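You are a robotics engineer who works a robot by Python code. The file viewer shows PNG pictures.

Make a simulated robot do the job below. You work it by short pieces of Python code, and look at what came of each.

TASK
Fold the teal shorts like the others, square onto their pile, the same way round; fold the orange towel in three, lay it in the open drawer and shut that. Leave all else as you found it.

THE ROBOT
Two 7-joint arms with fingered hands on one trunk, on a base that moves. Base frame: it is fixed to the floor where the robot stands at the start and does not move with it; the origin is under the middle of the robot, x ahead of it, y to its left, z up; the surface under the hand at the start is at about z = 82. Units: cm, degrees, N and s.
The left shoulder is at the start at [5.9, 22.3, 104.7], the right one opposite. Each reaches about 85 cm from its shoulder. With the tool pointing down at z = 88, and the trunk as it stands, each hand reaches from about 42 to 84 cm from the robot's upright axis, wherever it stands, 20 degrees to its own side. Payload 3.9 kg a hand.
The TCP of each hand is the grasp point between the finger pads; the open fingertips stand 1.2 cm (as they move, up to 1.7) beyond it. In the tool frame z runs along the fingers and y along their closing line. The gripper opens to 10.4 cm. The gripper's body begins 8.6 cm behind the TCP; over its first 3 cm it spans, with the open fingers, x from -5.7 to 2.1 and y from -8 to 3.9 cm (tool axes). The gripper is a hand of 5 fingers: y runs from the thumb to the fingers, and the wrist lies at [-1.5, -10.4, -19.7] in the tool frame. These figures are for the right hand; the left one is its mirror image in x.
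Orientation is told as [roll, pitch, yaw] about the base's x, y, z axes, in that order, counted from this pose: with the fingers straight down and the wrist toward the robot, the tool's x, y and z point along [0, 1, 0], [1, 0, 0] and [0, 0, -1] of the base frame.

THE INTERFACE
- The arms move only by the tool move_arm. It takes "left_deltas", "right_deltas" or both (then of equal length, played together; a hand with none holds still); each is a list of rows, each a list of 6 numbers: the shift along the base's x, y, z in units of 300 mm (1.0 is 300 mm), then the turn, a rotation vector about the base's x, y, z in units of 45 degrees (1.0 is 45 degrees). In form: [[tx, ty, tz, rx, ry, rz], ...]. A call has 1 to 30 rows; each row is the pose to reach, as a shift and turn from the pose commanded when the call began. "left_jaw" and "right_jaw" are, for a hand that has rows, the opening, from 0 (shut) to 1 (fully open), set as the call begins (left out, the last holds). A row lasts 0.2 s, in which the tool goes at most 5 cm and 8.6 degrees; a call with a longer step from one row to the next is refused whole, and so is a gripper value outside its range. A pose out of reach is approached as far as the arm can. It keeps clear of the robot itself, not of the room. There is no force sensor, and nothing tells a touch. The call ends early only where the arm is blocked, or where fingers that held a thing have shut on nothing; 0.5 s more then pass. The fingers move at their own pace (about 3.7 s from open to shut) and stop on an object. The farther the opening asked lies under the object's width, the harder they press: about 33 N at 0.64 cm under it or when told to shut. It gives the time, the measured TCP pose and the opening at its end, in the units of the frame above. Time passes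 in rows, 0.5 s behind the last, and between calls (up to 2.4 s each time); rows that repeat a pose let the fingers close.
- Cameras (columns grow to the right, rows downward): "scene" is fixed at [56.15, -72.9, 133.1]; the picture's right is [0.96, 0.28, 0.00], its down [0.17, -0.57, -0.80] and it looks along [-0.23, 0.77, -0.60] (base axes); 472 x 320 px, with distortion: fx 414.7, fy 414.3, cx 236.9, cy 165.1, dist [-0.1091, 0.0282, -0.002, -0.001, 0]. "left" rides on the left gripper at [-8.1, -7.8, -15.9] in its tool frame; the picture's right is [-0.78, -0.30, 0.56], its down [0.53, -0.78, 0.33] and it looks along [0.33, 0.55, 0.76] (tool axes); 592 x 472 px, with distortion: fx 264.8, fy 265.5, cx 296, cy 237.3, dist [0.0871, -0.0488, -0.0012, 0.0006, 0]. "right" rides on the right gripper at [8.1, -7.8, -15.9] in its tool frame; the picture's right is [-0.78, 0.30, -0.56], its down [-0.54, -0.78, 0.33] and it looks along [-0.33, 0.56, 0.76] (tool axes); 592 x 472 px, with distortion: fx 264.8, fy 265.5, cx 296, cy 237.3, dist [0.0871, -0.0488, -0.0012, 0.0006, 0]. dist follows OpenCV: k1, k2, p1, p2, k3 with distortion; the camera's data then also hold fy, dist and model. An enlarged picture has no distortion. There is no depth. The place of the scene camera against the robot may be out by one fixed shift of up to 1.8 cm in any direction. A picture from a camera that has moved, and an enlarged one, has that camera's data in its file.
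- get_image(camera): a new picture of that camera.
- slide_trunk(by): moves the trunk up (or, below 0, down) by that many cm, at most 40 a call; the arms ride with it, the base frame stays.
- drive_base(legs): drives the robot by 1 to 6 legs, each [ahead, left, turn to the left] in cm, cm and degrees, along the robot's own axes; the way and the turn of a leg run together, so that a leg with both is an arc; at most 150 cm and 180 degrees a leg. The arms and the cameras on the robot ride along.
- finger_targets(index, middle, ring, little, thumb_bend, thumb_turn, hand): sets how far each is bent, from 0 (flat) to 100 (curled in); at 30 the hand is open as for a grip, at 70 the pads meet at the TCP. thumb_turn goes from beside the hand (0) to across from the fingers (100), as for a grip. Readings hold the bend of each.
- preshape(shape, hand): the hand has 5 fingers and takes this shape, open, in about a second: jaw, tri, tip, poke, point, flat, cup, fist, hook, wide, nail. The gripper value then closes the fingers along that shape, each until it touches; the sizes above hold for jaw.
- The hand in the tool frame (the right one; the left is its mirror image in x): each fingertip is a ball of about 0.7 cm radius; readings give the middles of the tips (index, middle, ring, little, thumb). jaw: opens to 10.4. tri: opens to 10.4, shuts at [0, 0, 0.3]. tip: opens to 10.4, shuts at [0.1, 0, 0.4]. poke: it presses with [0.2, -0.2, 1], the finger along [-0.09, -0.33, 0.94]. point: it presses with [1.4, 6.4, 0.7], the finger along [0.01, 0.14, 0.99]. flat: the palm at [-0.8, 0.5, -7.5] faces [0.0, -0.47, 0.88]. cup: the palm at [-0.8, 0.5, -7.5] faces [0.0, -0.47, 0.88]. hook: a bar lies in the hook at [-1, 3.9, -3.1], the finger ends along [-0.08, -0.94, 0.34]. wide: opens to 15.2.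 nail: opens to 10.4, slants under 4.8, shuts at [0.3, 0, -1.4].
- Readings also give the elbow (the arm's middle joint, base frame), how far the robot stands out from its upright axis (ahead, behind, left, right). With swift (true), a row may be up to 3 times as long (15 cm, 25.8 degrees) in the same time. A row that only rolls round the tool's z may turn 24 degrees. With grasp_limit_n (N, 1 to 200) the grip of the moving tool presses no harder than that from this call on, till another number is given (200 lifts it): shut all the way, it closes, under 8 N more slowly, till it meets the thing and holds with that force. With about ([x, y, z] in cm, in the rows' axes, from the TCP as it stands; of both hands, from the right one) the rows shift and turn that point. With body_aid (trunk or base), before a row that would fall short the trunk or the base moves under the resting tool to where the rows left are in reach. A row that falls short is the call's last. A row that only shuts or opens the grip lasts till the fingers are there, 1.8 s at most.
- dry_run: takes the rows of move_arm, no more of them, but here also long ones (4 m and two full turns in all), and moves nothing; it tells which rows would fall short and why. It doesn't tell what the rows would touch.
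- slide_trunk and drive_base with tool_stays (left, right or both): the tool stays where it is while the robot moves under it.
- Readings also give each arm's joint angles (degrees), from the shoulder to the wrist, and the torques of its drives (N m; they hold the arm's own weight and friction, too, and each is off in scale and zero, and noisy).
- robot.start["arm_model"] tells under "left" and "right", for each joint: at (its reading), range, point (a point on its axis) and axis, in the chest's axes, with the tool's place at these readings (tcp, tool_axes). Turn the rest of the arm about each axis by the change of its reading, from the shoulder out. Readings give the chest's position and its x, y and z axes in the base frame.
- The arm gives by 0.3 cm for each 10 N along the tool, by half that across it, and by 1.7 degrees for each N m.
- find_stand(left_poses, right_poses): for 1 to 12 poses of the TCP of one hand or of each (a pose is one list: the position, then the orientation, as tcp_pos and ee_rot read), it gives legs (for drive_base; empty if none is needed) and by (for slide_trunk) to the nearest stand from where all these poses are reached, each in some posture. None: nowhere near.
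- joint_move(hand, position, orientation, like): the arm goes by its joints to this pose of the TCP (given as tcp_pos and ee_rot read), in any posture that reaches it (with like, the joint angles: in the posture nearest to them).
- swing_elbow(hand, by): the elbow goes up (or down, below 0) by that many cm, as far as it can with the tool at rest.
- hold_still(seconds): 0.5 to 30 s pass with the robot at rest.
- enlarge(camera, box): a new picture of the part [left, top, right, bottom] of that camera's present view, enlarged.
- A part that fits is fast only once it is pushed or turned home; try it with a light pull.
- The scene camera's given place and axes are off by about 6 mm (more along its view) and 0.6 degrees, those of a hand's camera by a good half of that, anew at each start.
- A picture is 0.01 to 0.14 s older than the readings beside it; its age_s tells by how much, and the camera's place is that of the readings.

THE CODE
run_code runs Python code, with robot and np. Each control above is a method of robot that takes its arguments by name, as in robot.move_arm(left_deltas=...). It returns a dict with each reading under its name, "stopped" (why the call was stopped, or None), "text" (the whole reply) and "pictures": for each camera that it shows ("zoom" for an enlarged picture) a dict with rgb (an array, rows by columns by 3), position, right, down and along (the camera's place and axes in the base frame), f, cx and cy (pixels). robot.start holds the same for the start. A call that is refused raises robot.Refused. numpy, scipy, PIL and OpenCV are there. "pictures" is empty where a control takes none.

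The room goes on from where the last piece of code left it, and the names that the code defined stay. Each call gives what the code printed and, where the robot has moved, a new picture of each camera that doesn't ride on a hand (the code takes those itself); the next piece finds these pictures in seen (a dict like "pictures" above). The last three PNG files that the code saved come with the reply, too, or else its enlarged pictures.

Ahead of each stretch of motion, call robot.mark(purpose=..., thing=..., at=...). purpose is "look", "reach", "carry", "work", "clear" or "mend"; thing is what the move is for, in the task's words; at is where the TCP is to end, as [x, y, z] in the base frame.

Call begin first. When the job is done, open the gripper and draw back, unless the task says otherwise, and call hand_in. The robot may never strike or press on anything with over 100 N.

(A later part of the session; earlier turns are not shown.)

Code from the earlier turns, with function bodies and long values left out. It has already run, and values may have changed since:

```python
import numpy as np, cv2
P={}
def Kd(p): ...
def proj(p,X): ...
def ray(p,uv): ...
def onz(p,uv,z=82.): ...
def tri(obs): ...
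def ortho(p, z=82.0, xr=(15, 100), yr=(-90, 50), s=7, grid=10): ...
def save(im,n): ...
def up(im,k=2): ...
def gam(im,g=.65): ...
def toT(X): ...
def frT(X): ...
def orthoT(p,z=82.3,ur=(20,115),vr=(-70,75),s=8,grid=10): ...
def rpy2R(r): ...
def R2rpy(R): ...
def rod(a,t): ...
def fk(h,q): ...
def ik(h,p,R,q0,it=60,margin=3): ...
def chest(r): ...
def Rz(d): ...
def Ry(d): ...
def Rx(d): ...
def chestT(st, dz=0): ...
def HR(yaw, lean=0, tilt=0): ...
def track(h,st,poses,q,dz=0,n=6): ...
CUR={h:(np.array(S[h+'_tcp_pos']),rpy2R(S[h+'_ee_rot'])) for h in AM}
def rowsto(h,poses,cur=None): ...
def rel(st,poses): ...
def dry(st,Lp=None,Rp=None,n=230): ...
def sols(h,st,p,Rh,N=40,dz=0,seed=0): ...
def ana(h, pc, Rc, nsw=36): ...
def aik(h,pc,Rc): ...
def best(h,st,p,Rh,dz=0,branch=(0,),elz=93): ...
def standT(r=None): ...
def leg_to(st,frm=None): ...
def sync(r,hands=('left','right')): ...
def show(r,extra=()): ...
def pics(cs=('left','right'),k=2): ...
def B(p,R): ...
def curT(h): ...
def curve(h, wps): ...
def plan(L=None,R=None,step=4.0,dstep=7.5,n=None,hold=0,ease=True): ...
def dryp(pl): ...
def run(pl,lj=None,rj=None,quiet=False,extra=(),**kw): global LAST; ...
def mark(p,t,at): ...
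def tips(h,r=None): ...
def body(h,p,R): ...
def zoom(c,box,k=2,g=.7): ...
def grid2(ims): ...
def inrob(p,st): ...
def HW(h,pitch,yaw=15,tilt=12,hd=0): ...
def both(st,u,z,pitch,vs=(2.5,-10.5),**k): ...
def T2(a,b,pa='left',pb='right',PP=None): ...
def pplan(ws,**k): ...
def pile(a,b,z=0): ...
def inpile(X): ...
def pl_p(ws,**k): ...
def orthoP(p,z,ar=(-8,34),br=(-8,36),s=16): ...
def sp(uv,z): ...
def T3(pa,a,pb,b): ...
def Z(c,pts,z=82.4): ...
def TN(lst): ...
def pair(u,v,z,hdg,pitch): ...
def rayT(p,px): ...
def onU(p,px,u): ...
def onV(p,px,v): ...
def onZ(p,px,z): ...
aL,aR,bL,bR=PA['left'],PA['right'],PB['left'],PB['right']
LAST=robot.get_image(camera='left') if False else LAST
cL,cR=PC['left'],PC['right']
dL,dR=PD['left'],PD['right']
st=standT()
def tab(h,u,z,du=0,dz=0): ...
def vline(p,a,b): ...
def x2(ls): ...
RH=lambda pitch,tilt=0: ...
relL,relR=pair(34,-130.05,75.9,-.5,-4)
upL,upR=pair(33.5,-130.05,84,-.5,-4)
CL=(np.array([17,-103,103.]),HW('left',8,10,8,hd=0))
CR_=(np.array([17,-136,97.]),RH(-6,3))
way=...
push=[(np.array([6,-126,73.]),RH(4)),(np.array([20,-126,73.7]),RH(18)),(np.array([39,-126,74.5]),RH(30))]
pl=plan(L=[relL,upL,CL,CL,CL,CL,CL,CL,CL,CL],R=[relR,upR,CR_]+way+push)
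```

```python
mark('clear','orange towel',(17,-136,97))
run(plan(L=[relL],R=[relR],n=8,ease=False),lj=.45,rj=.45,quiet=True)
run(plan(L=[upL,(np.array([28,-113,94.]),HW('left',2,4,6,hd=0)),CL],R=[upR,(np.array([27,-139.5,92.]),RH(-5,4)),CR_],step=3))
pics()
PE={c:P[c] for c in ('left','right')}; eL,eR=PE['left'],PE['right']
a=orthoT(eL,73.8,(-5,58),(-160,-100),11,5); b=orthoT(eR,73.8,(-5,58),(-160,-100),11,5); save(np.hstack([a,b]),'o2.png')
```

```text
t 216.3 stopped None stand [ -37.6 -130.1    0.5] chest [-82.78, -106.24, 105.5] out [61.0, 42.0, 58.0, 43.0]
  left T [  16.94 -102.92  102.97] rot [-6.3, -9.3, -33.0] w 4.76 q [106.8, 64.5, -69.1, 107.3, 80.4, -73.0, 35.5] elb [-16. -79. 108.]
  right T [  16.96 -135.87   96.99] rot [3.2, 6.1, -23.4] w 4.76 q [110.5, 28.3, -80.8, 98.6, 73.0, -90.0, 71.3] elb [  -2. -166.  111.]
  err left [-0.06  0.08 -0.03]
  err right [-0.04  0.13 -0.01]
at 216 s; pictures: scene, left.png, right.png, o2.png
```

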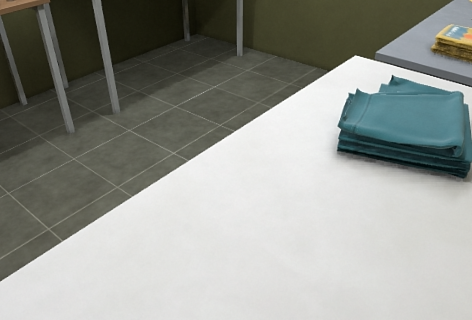

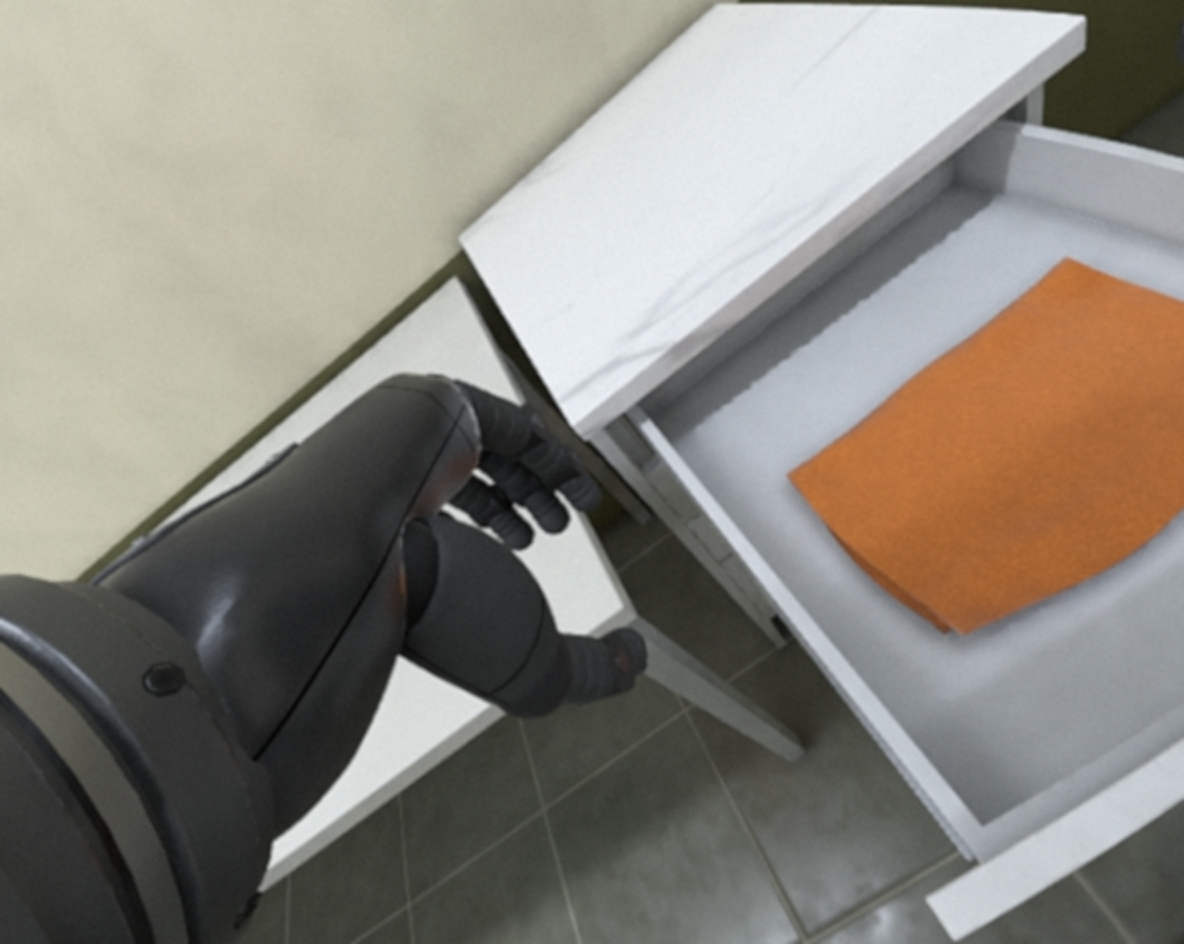

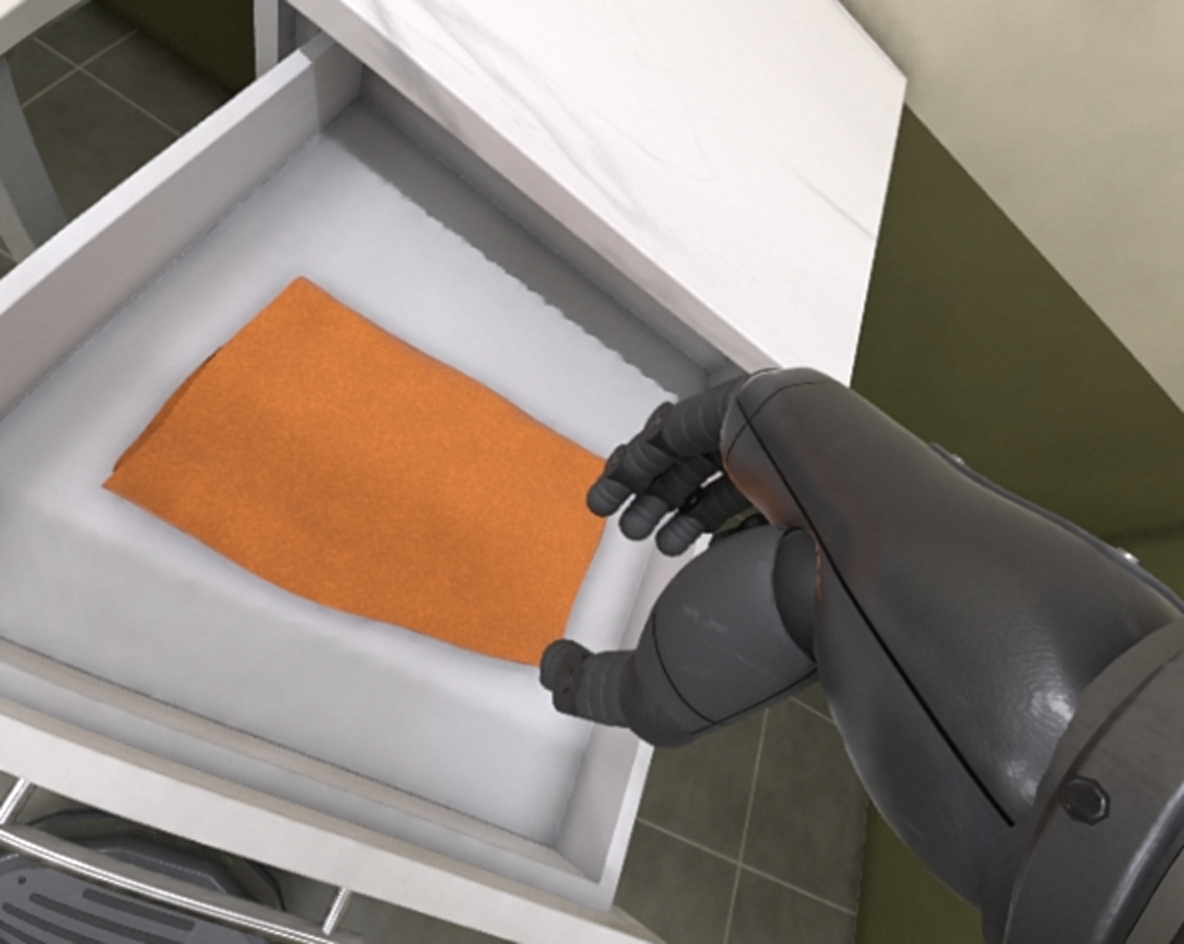

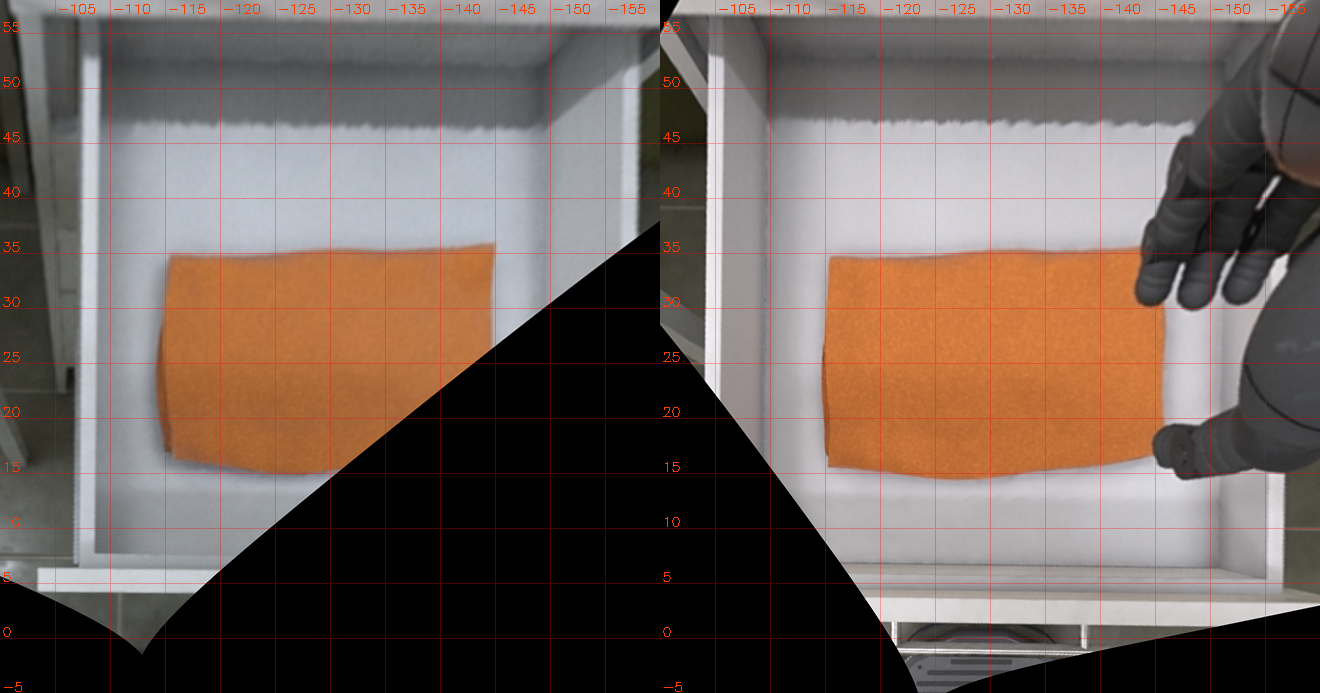

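```python
save(zoom('left',[385,215,515,335],2,.8),'z1.png')
save(zoom('right',[0,370,200,472],2,.8),'z2.png')
save(zoom('right',[35,120,175,270],2,.8),'z3.png')
print('towel corners',TN([(eL,(790,474)),(eR,(301,276))]),TN([(eL,(962,635)),(eR,(103,486))]))
print('post R at bar',TN([(eR,(327,932)),(bR,(198,940))]),' post L at bar',TN([(eR,(0,822)),(bL,(968,928))]))
```

```text
towel corners ([34.4, -115.6, 74.2], [0.02, 0.02]) ([15.8, -115.6, 74.9], [0.29, 0.29])
post R at bar ([0.5, -137.5, 78.4], [0.08, 0.08])  post L at bar ([0.8, -121.8, 78.3], [0.37, 0.37])
at 216 s; pictures: z1.png, z2.png, z3.png
```

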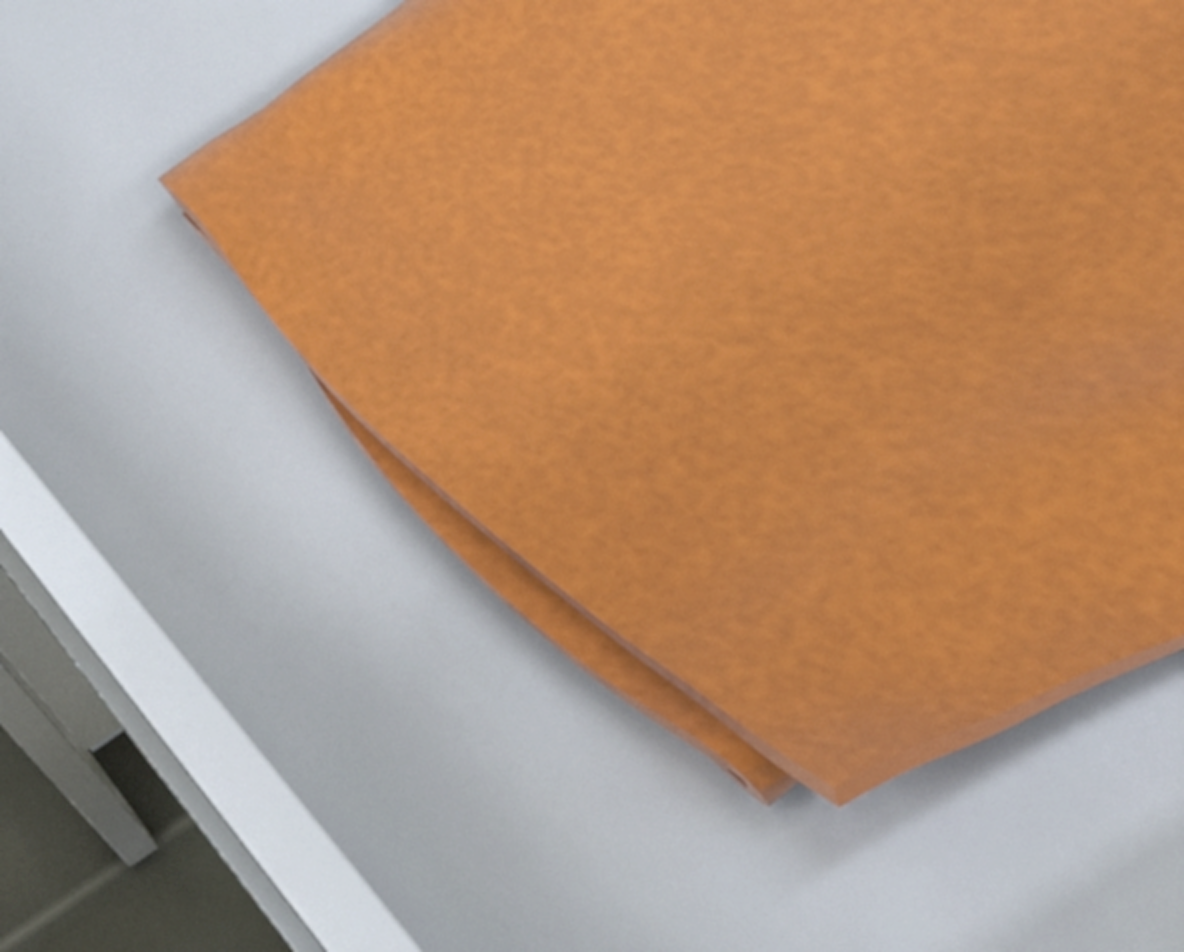

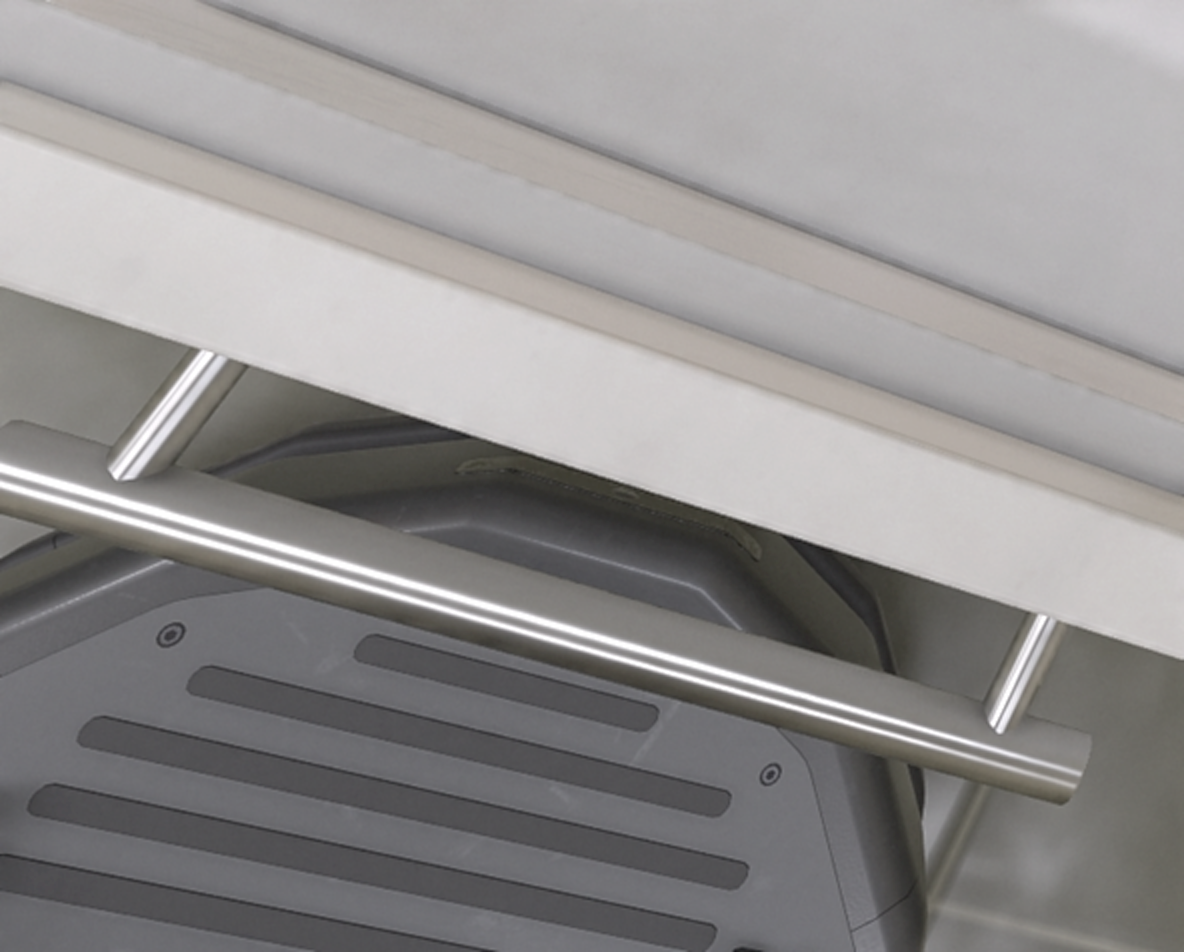

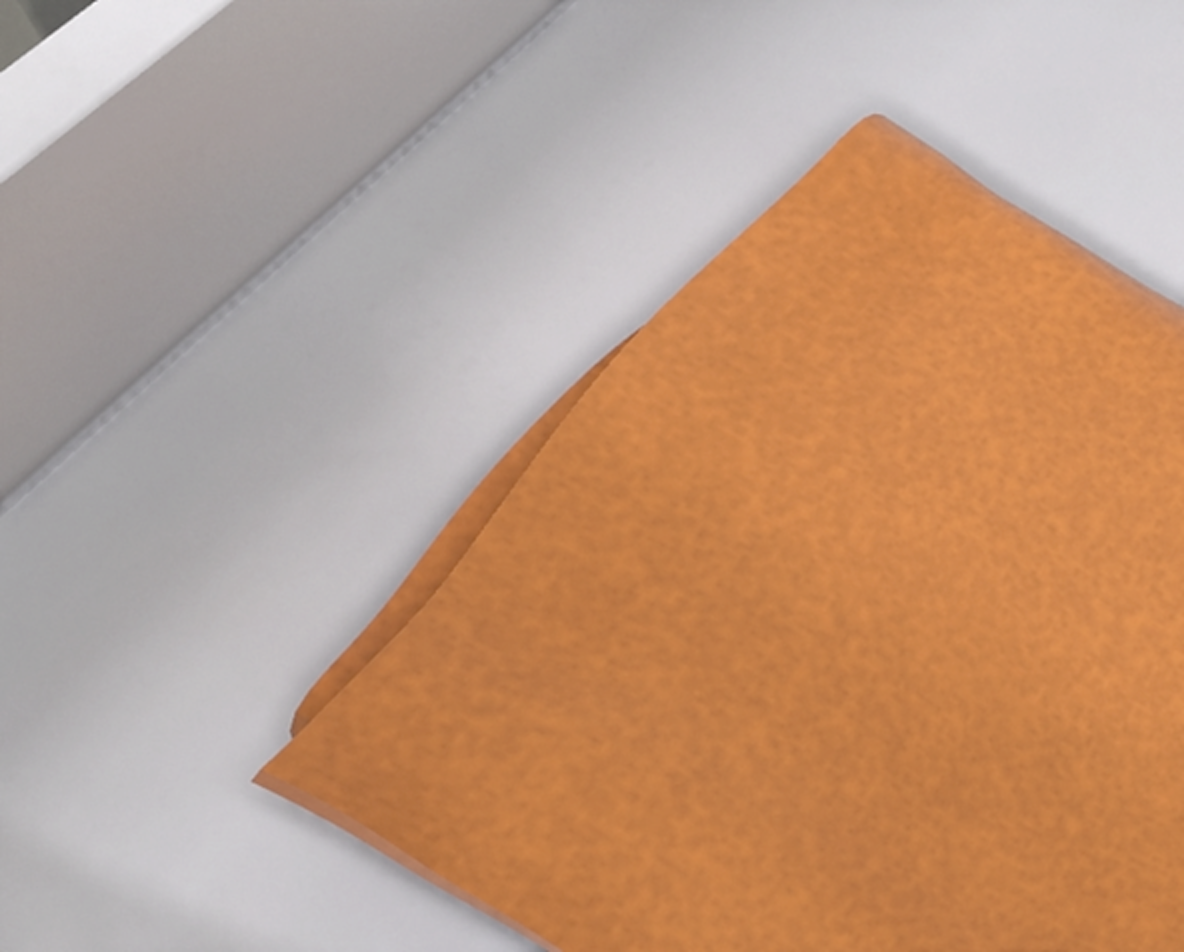

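```python
lL=vline(eL,(590,438),(700,560)); lR=vline(eR,(254,5),(256,75)); lB=vline(bR,(184,175),(181,238)); lA=vline(aL,(901,205),(908,268))
print('carcass outer-left edge',x2([lL,lR]),x2([lL,lB]),x2([lA,lR]),x2([lA,lB]))
sL=vline(eL,(571,422),(585,438)); sB=vline(bR,(153,122),(154,150)); sA=vline(aL,(921,192),(925,213))
print('slab corner',x2([sL,sB]),x2([sA,sB]))
print('panel corner',TN([(eL,(927,900)),(bL,(633,905))]),TN([(eL,(953,939)),(bL,(640,938))]))
VV=-127.5
way=[(np.array([4,-130.5,92.]),RH(-15)),(np.array([-5.8,VV,86.]),RH(-18)),(np.array([-7.6,VV,77.5]),RH(-15)),(np.array([-6.3,VV,73.6]),RH(-9))]
push=[(np.array([6,VV,73.3]),RH(4)),(np.array([20,VV,73.5]),RH(18)),(np.array([37,VV,74.5]),RH(34)),(np.array([42,VV,74.5]),RH(34))]
for w in way+push:
    m,d,b=best('right',st,*w,elz=85); print(w[0],round(m),round(d))
pl=plan(R=way+push); dryp(pl)
# clearance of the finger backs to panel edge and bar on the way
pts=np.array([(0,1.4,.4),(0,0,1.2),(0,2.8,-1.8),(0,4.1,-4.5),(0,4.1,-9),(0,3.9,-12.9),(0,4.5,1.),(0,5.2,-3)])
for p,R in plan(R=way,step=3)['right']:
    X=toT(p+pts@R.T); print(toT(p).round(1),'bar',(np.hypot(X[:6,0]-0,X[:6,2]-78)-.75).min().round(1),'panel',np.hypot(np.maximum(np.maximum(3.8-X[:,0],X[:,0]-5.6),0),np.maximum(X[:,2]-84,0)).min().round(1))
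```

```text
carcass outer-left edge [  50.7 -102.2] [  50.6 -102.2] [  50.  -102.7] [  50.  -102.7]
slab corner [  46.4 -102.5] [  46.1 -102.7]
panel corner ([6.1, -104.2, 82.6], [0.01, 0.01]) ([4.6, -104.2, 82.5], [0.01, 0.01])
[   4.  -130.5   92. ] 30 38
[  -5.8 -127.5   86. ] 18 32
[  -7.6 -127.5   77.5] 14 30
[  -6.3 -127.5   73.6] 15 31
[   6.  -127.5   73.3] 28 37
[  20.  -127.5   73.5] 37 45
[  37.  -127.5   74.5] 26 58
[  42.  -127.5   74.5] 16 62
25 rows; every row is in reach
[  16.  -135.6   96.7] bar 22.9 panel 15.4
[  14.1 -134.7   96.1] bar 21.1 panel 13.7
[  11.7 -133.6   95.2] bar 19.0 panel 11.6
[   9.2 -132.6   94.3] bar 16.9 panel 9.7
[   6.8 -131.6   93.3] bar 14.8 panel 8.2
[   4.5 -130.7   92.2] bar 12.9 panel 6.8
[   2.1 -129.8   91.1] bar 11.3 panel 4.9
[  -0.4 -129.    90. ] bar 10.1 panel 3.7
[  -2.7 -128.3   88.7] bar 9.3 panel 3.5
[  -4.9 -127.7   87.2] bar 8.4 panel 4.8
[  -6.3 -127.5   84.8] bar 7.1 panel 4.6
[  -7.  -127.5   82.1] bar 5.5 panel 4.9
[  -7.4 -127.5   79.3] bar 4.1 panel 5.4
[  -7.6 -127.5   76.6] bar 2.4 panel 5.2
[  -7.  -127.5   74.4] bar 1.4 panel 5.0
[  -6.3 -127.5   73.6] bar 0.9 panel 4.5
at 216 s; pictures: scene
```

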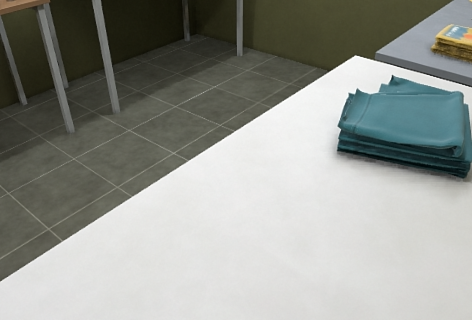

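```python
push=[(np.array([6,-128.5,73.3]),RH(4)),(np.array([21,-130.5,73.6]),RH(19)),(np.array([39,-133,74.8]),RH(36)),(np.array([45,-133.5,74.8]),RH(37))]
for w in push:
    m,d,b=best('right',st,*w,elz=85); print(w[0],round(m),round(d,1))
r=dryp(plan(R=way+push))
if 'every row is in reach' in r['text']:
    mark('reach','drawer',(-6.3,VV,73.6))
    run(plan(R=way,step=3),rj=0)
    pics()
```

```text
[   6.  -128.5   73.3] 27 36.2
[  21.  -130.5   73.6] 39 44.5
[  39.  -133.    74.8] 33 57.2
[  45.  -133.5   74.8] 19 62.4
26 rows; every row is in reach
t 220.0 stopped None stand [ -37.6 -130.1    0.5] chest [-82.75, -106.19, 105.4] out [61.0, 42.0, 58.0, 32.0]
  left T [  17.   -102.85  102.94] rot [-6.3, -9.3, -32.9] w 4.76 q [108.7, 64.6, -71.3, 107.1, 81.0, -72.4, 35.5] elb [-16. -79. 108.]
  right T [  -6.37 -127.41   73.66] rot [0.0, 9.0, -23.3] w 0.0 q [93.7, 7.9, -107.2, 128.7, 50.6, -96.0, 124.9] elb [   1. -155.  101.]
  err right [-0.07  0.09  0.06]
at 220 s; pictures: scene, left.png, right.png
```

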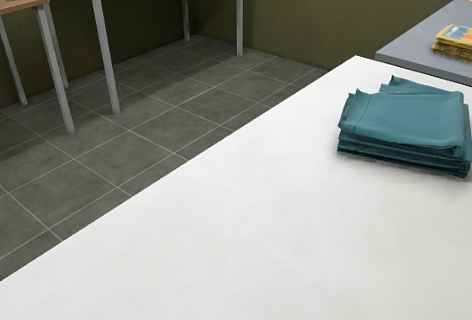

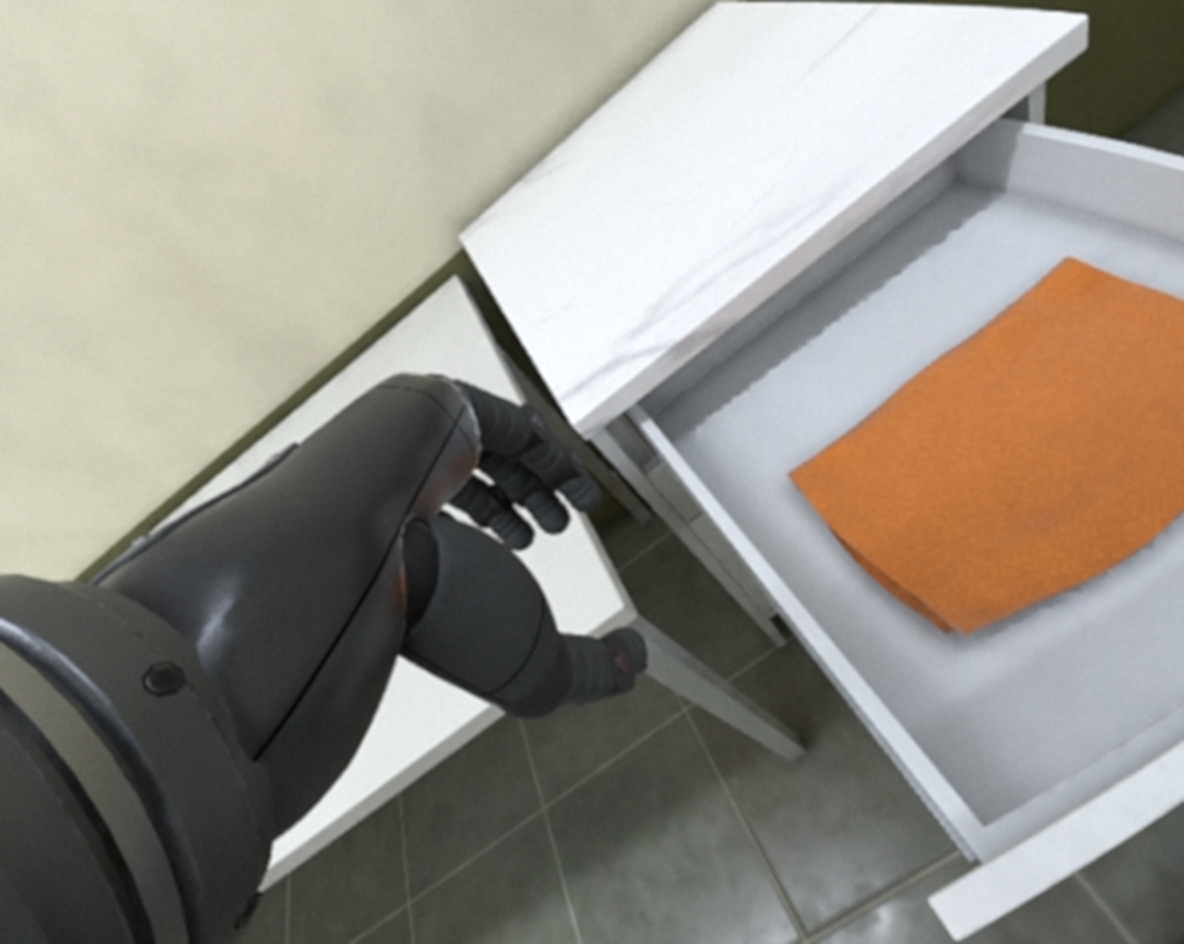

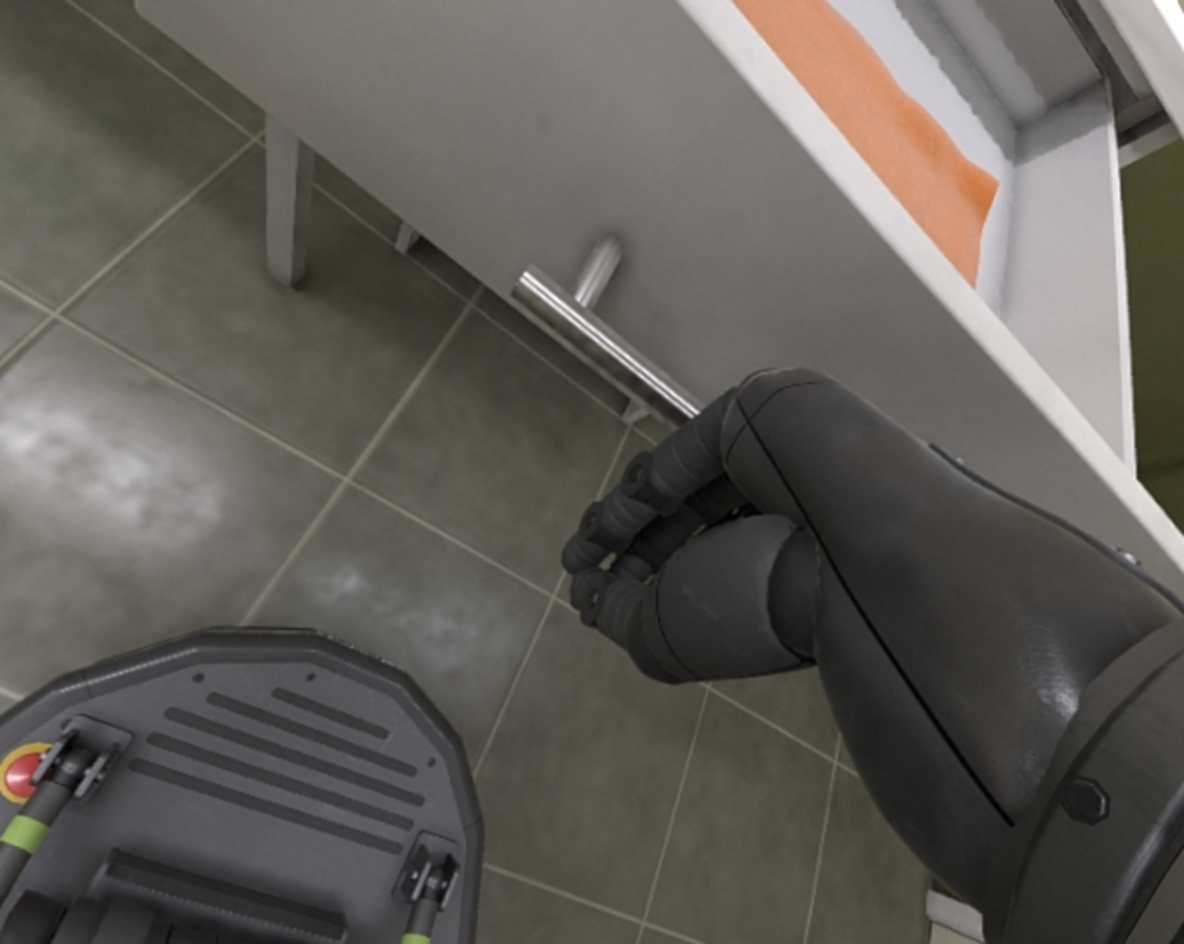

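```python
PF={c:P[c] for c in ('left','right')}; fL,fR=PF['left'],PF['right']
print('post L at bar',TN([(fR,(582,302)),(eR,(0,822))]),TN([(fR,(582,302)),(bL,(968,928))]))
print('post L at panel',TN([(fR,(612,240)),(bL,(930,858))]))
print('bar axis',[onU(fR,(600,345),u).tolist() for u in (-.5,0,.5)])
print('panel top edge',[onU(fR,(900,245),u).tolist() for u in (3.5,4,4.5)],'bottom',[onU(fR,(300,140),u).tolist() for u in (3.5,4,4.5)])
print('towel corner',TN([(fR,(998,182)),(fL,(1070,256))]))
```

```text
post L at bar ([0.3, -121.9, 77.0], [0.01, 0.01]) ([0.8, -121.6, 76.7], [0.36, 0.36])
post L at panel ([4.2, -121.6, 76.3], [0.37, 0.37])
bar axis [[-0.5, -123.1, 76.9], [0.0, -123.3, 76.3], [0.5, -123.5, 75.7]]
panel top edge [[3.5, -127.8, 83.4], [4.0, -128.1, 83.2], [4.5, -128.4, 82.9]] bottom [[3.5, -111.0, 70.4], [4.0, -110.7, 69.7], [4.5, -110.5, 69.0]]
towel corner ([34.4, -144.2, 75.8], [0.73, 0.73])
at 220 s; pictures: none, as the robot has not moved
```

```python
push=[(np.array([6,-128.5,72.5]),RH(4)),(np.array([21,-130.5,72.9]),RH(19)),(np.array([39,-133,74.1]),RH(36))]
r=dryp(plan(R=push+[(np.array([45,-133.5,74.1]),RH(37))]))
if 'every row is in reach' in r['text']:
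    mark('work','drawer',(39,-133,74.1))
    run(plan(R=push,step=2.0),extra=('right_joint torques',))
    print(LAST['right_ee_rot'],LAST['right_bend'],LAST['right_joint torques'])
    pics()
```

```text
15 rows; every row is in reach
t 225.4 stopped None stand [ -37.6 -130.1    0.5] chest [-82.73, -106.2, 105.47] out [78.0, 42.0, 59.0, 32.0]
  left T [  17.   -102.85  102.93] rot [-6.3, -9.3, -32.9] w 4.76 q [108.6, 64.7, -71.3, 107.2, 81.0, -72.3, 35.6] elb [-16. -79. 108.]
Traceback (most recent call last):
  File "code99", line 5, in <module>
    run(plan(R=push,step=2.0),extra=('right_joint torques',))
    ~~~^^^^^^^^^^^^^^^^^^^^^^^^^^^^^^^^^^^^^^^^^^^^^^^^^^^^^^
  File "code15", line 39, in run
    if not quiet: show(LAST,extra)
                  ~~~~^^^^^^^^^^^^
  File "code13", line 16, in show
    for k in extra: print('     ',k,r[h+'_'+k])
                                    ~^^^^^^^^^
KeyError: 'left_right_joint torques'
at 225 s; pictures: scene
```

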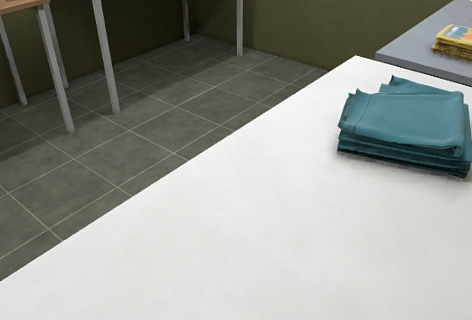

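```python
show(LAST,('bend','joint torques')); print(toT(np.array(LAST['right_tcp_pos'])-CUR['right'][0]).round(2), toT(CUR['right'][0]))
pics(); PG={c:P[c] for c in ('left','right')}; gL,gR=PG['left'],PG['right']
save(zoom('left',[270,180,390,290],2,.7),'z1.png')
```

```text
t 225.4 stopped None stand [ -37.6 -130.1    0.5] chest [-82.73, -106.2, 105.47] out [78.0, 42.0, 59.0, 32.0]
  left T [  17.   -102.85  102.93] rot [-6.3, -9.3, -32.9] w 4.76 q [108.6, 64.7, -71.3, 107.2, 81.0, -72.3, 35.6] elb [-16. -79. 108.]
      bend [52.0, 52.0, 52.0, 52.0, 52.0, 100.0]
      joint torques [11.23, -1.41, 7.47, -0.45, -0.41, 0.63, -0.09]
  right T [  38.8  -132.82   74.  ] rot [0.1, -35.7, -23.2] w 0.0 q [89.2, 6.7, -115.0, 57.4, 4.5, -49.3, 112.3] elb [   1. -154.   98.]
      bend [70.0, 72.0, 71.0, 71.0, 68.0, 100.0]
      joint torques [21.48, 1.43, 5.23, -1.43, -1.07, -0.7, 0.07]
[-0.2   0.18 -0.1 ] [  39.  -133.    74.1]
at 225 s; pictures: left.png, right.png, z1.png
```

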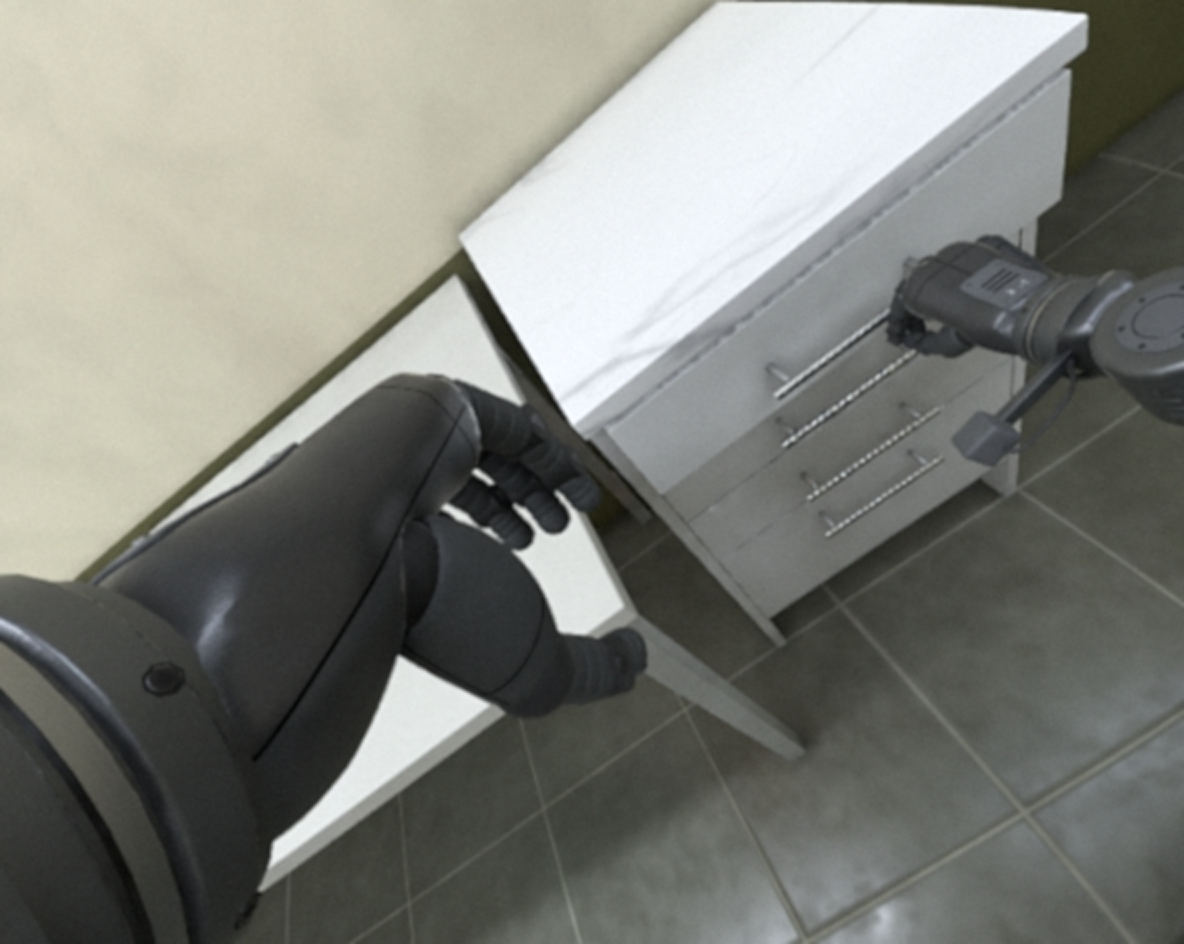

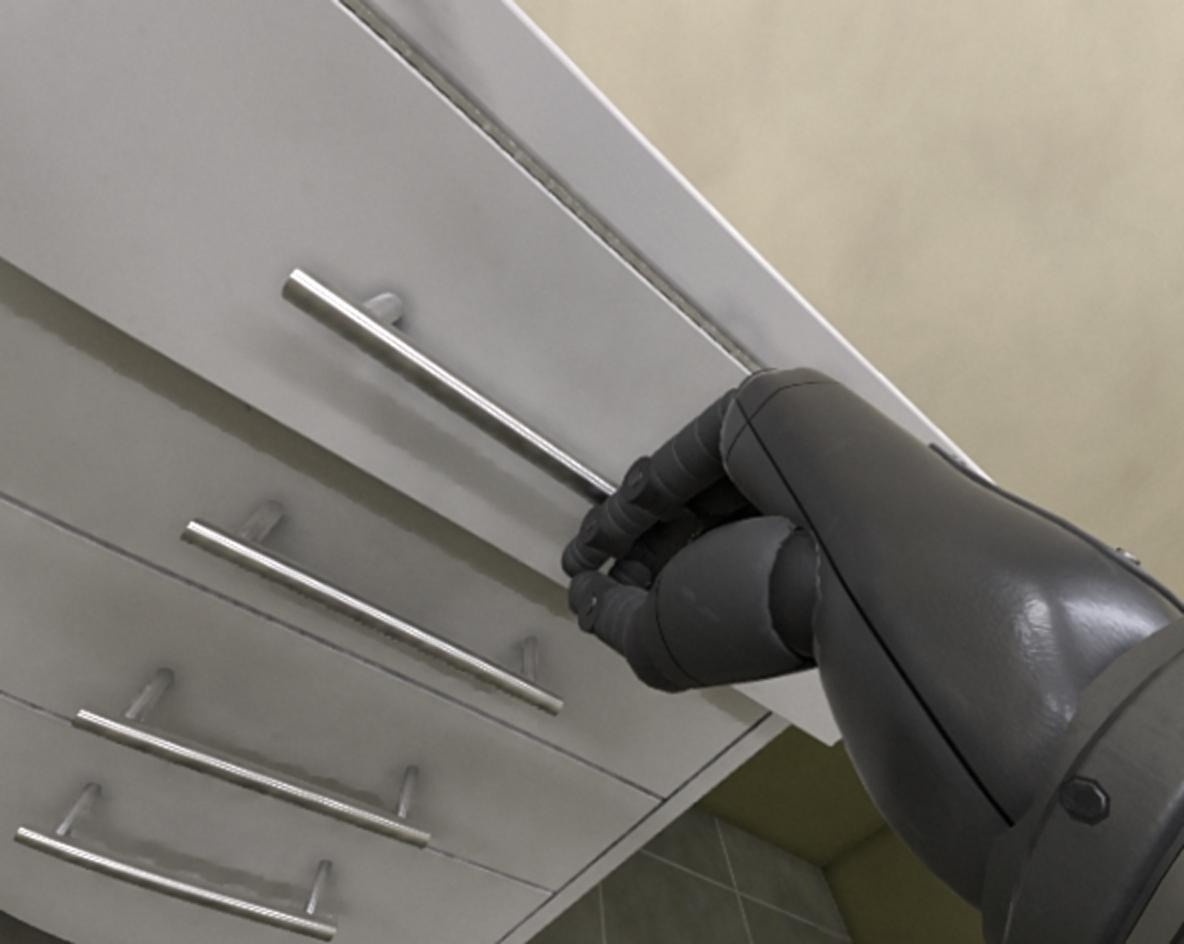

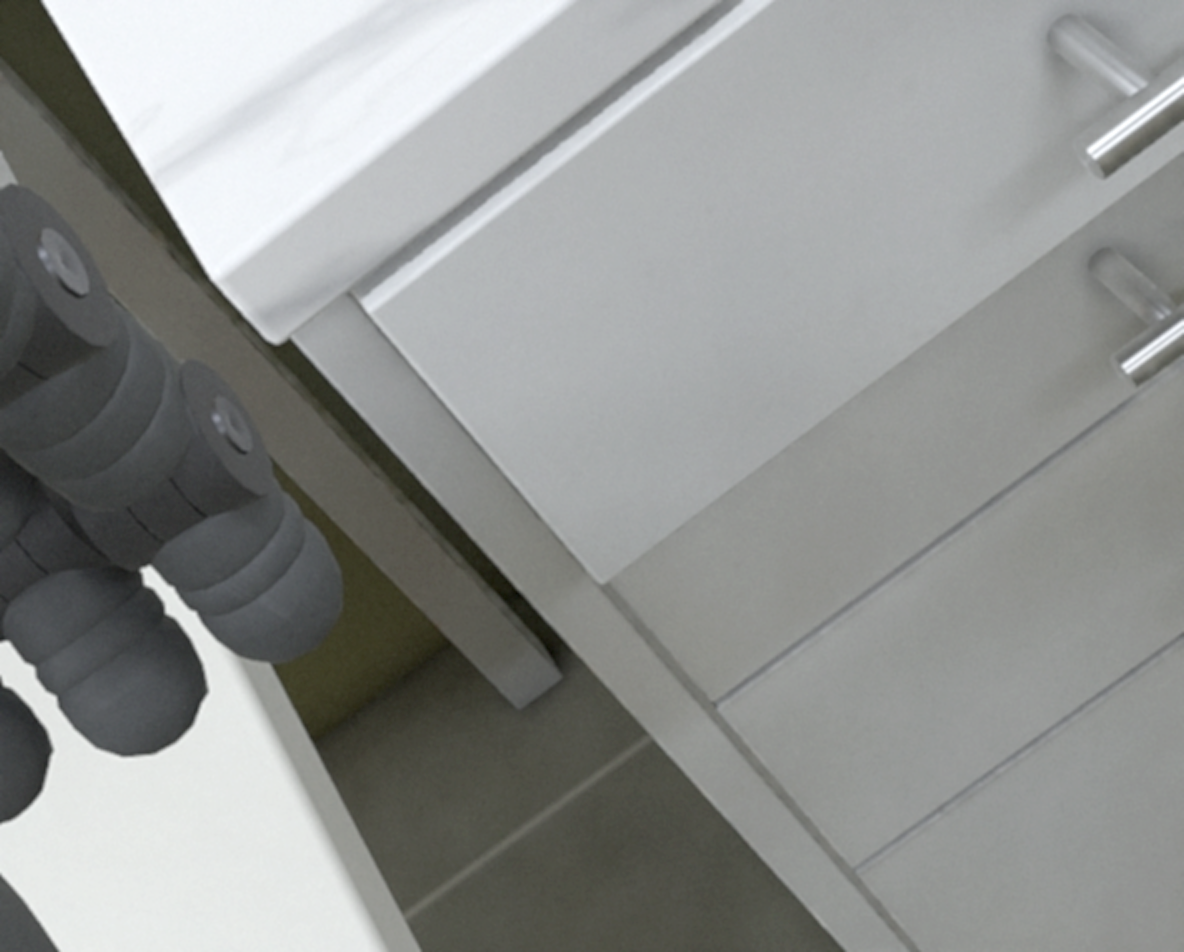

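```python
print('bar left ends',[TN([(gR,a),(gL,b)]) for a,b in [((289,284),(778,396)),((187,531),(784,444)),((80,718),(809,497)),((20,834),(827,534))]])
for v in (-154.5,-155.5):
    print('R cam right edges',[onV(gR,p,v).tolist() for p in [(833,746),(770,713),(662,800),(555,890)]])
    print('L cam right edges',[onV(gL,p,v).tolist() for p in [(1071,74),(1060,200),(1021,232),(1020,250)]])
print('R cam bar ends',[onV(gR,p,-120.2).tolist() for p in [(289,284),(187,531),(80,718),(20,834)]])
print('L cam bar ends',[onV(gL,p,-120.2).tolist() for p in [(778,396),(784,444),(809,497),(827,534)]])
print('posts at panel',[TN([(gR,a),(gL,b)]) for a,b in [((390,305),(772,370)),((270,512),(782,423)),((164,679),(807,477)),((93,790),(826,515))]])
```

```text
bar left ends [([41.4, -119.9, 75.9], [0.07, 0.07]), ([46.8, -120.1, 61.1], [0.17, 0.17]), ([47.2, -120.1, 46.4], [0.39, 0.39]), ([46.7, -120.1, 34.7], [0.53, 0.53])]
R cam right edges [[43.1, -154.5, 70.5], [47.3, -154.5, 67.7], [47.5, -154.5, 56.9], [47.6, -154.5, 44.0]]
L cam right edges [[44.7, -154.5, 82.1], [44.9, -154.5, 69.2], [49.1, -154.5, 63.8], [49.1, -154.5, 61.2]]
R cam right edges [[43.8, -155.5, 70.1], [48.1, -155.5, 67.2], [48.3, -155.5, 56.0], [48.4, -155.5, 42.7]]
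L cam right edges [[45.5, -155.5, 81.3], [45.7, -155.5, 68.2], [50.0, -155.5, 62.6], [50.0, -155.5, 60.0]]
R cam bar ends [[40.6, -120.2, 76.2], [45.5, -120.2, 62.2], [46.1, -120.2, 47.3], [46.1, -120.2, 34.9]]
L cam bar ends [[42.2, -120.2, 74.9], [47.1, -120.2, 61.0], [47.5, -120.2, 46.7], [47.6, -120.2, 34.2]]
posts at panel [([44.7, -121.9, 76.1], [0.41, 0.41]), ([49.7, -122.0, 61.6], [0.21, 0.21]), ([50.7, -122.2, 46.2], [0.07, 0.07]), ([50.3, -122.2, 34.3], [0.02, 0.02])]
at 225 s; pictures: none, as the robot has not moved
```

```python
zl=robot.enlarge(camera='left',box=[470,20,570,140])['pictures']['zoom']; save(gam(up(zl['rgb'],2),.7),'z1.png'); print(zl['rgb'].shape)
zr=robot.enlarge(camera='right',box=[300,330,440,440])['pictures']['zoom']; save(gam(up(zr['rgb'],2),.7),'z2.png'); print(zr['rgb'].shape)
```

```text
(476, 592, 3)
(476, 592, 3)
at 225 s; pictures: z1.png, z2.png
```

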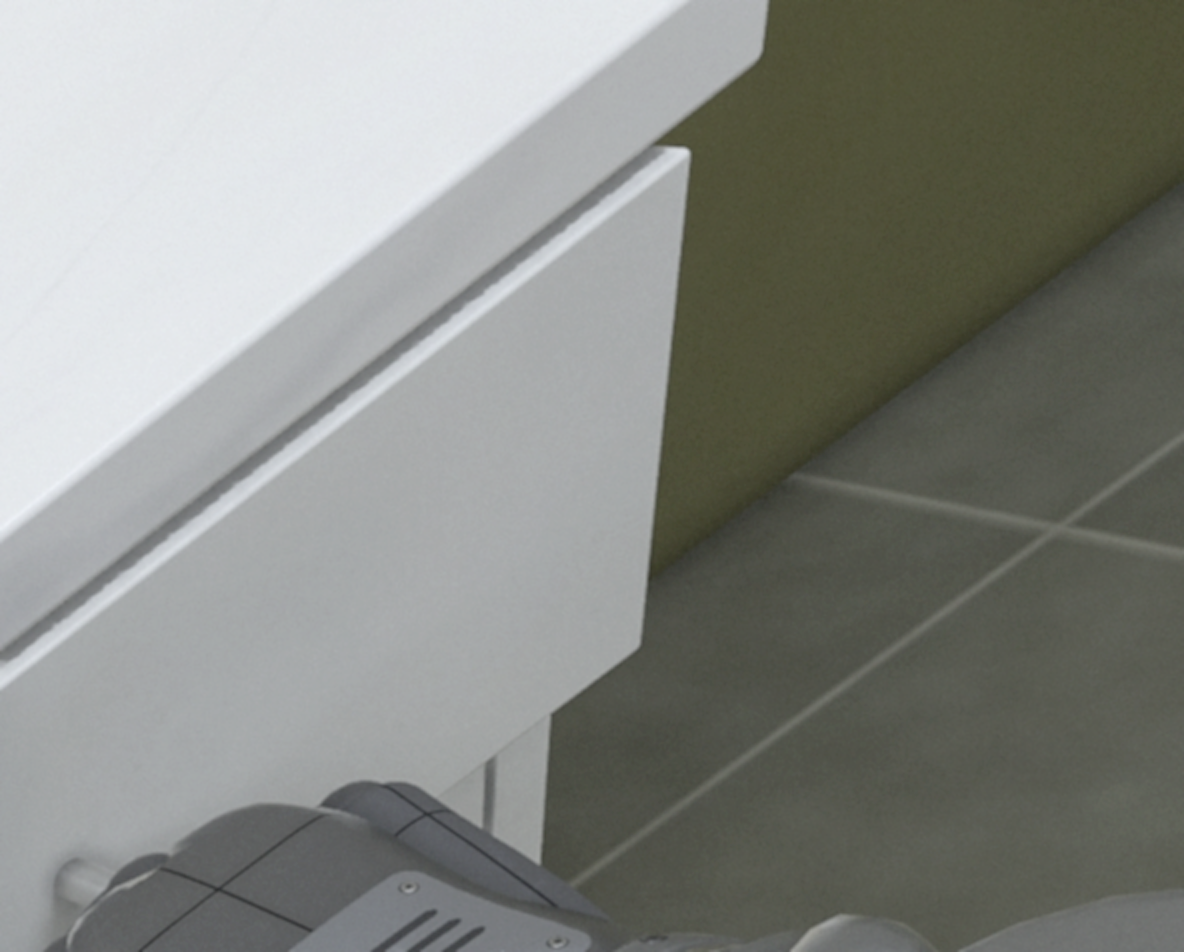

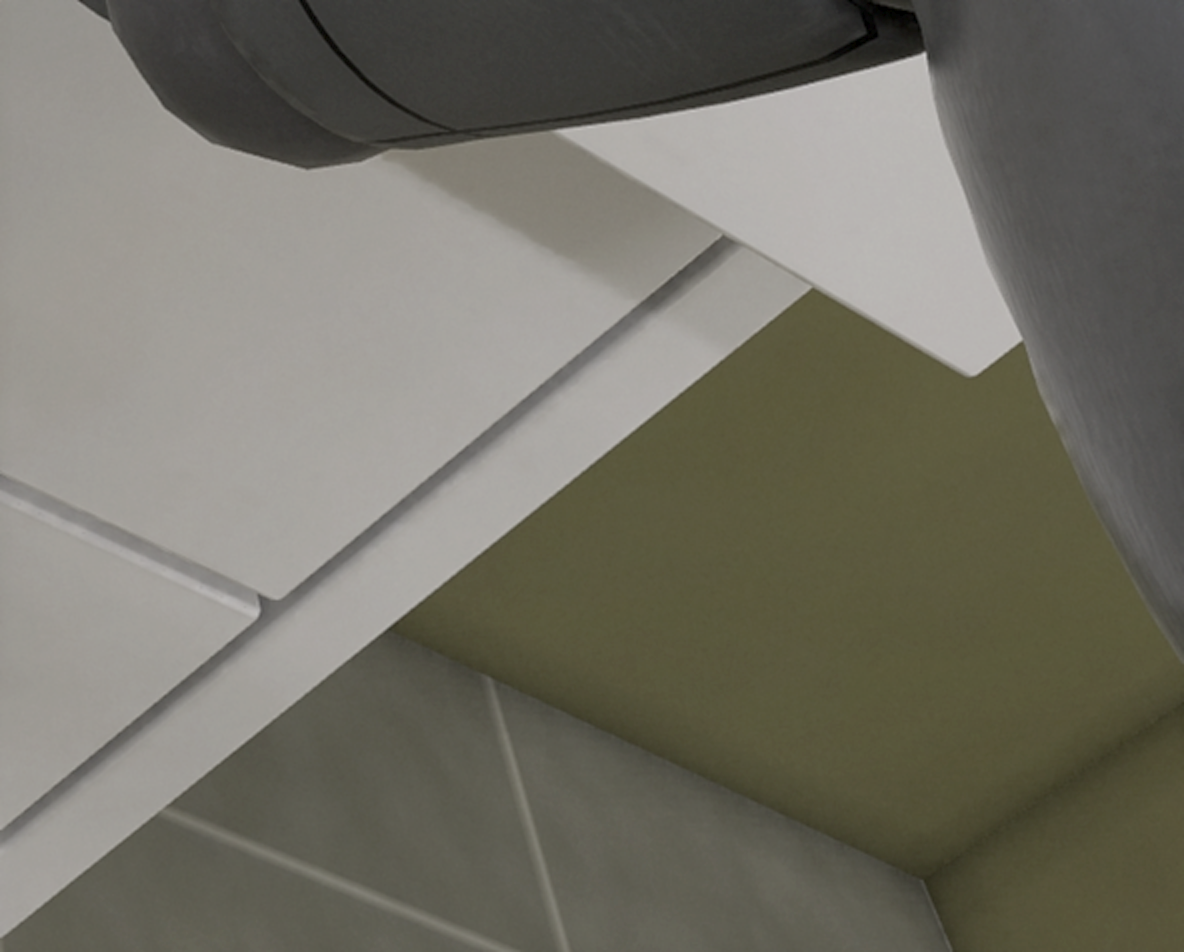

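```python
print('right edge bottom corner',TN([(zl,(640,646)),(zr,(974,378))]))
for v in (-154.5,-155.5):
    print('L',[onV(zl,p,v).tolist() for p in [(691,153),(640,646),(485,765),(483,828)]])
    print('R',[onV(zr,p,v).tolist() for p in [(974,378),(1022,342),(721,237),(278,600),(0,830)]])
```

```text
right edge bottom corner ([43.0, -153.2, 70.9], [0.59, 0.59])
L [[44.7, -154.5, 82.4], [44.8, -154.5, 69.4], [49.2, -154.5, 63.9], [49.2, -154.5, 61.5]]
R [[43.2, -154.5, 70.3], [43.1, -154.5, 71.2], [47.3, -154.5, 67.7], [47.4, -154.5, 57.3], [47.4, -154.5, 49.7]]
L [[45.5, -155.5, 81.6], [45.6, -155.5, 68.4], [50.1, -155.5, 62.8], [50.1, -155.5, 60.3]]
R [[43.8, -155.5, 69.9], [43.8, -155.5, 70.8], [48.2, -155.5, 67.3], [48.2, -155.5, 56.4], [48.2, -155.5, 48.6]]
at 225 s; pictures: none, as the robot has not moved
```

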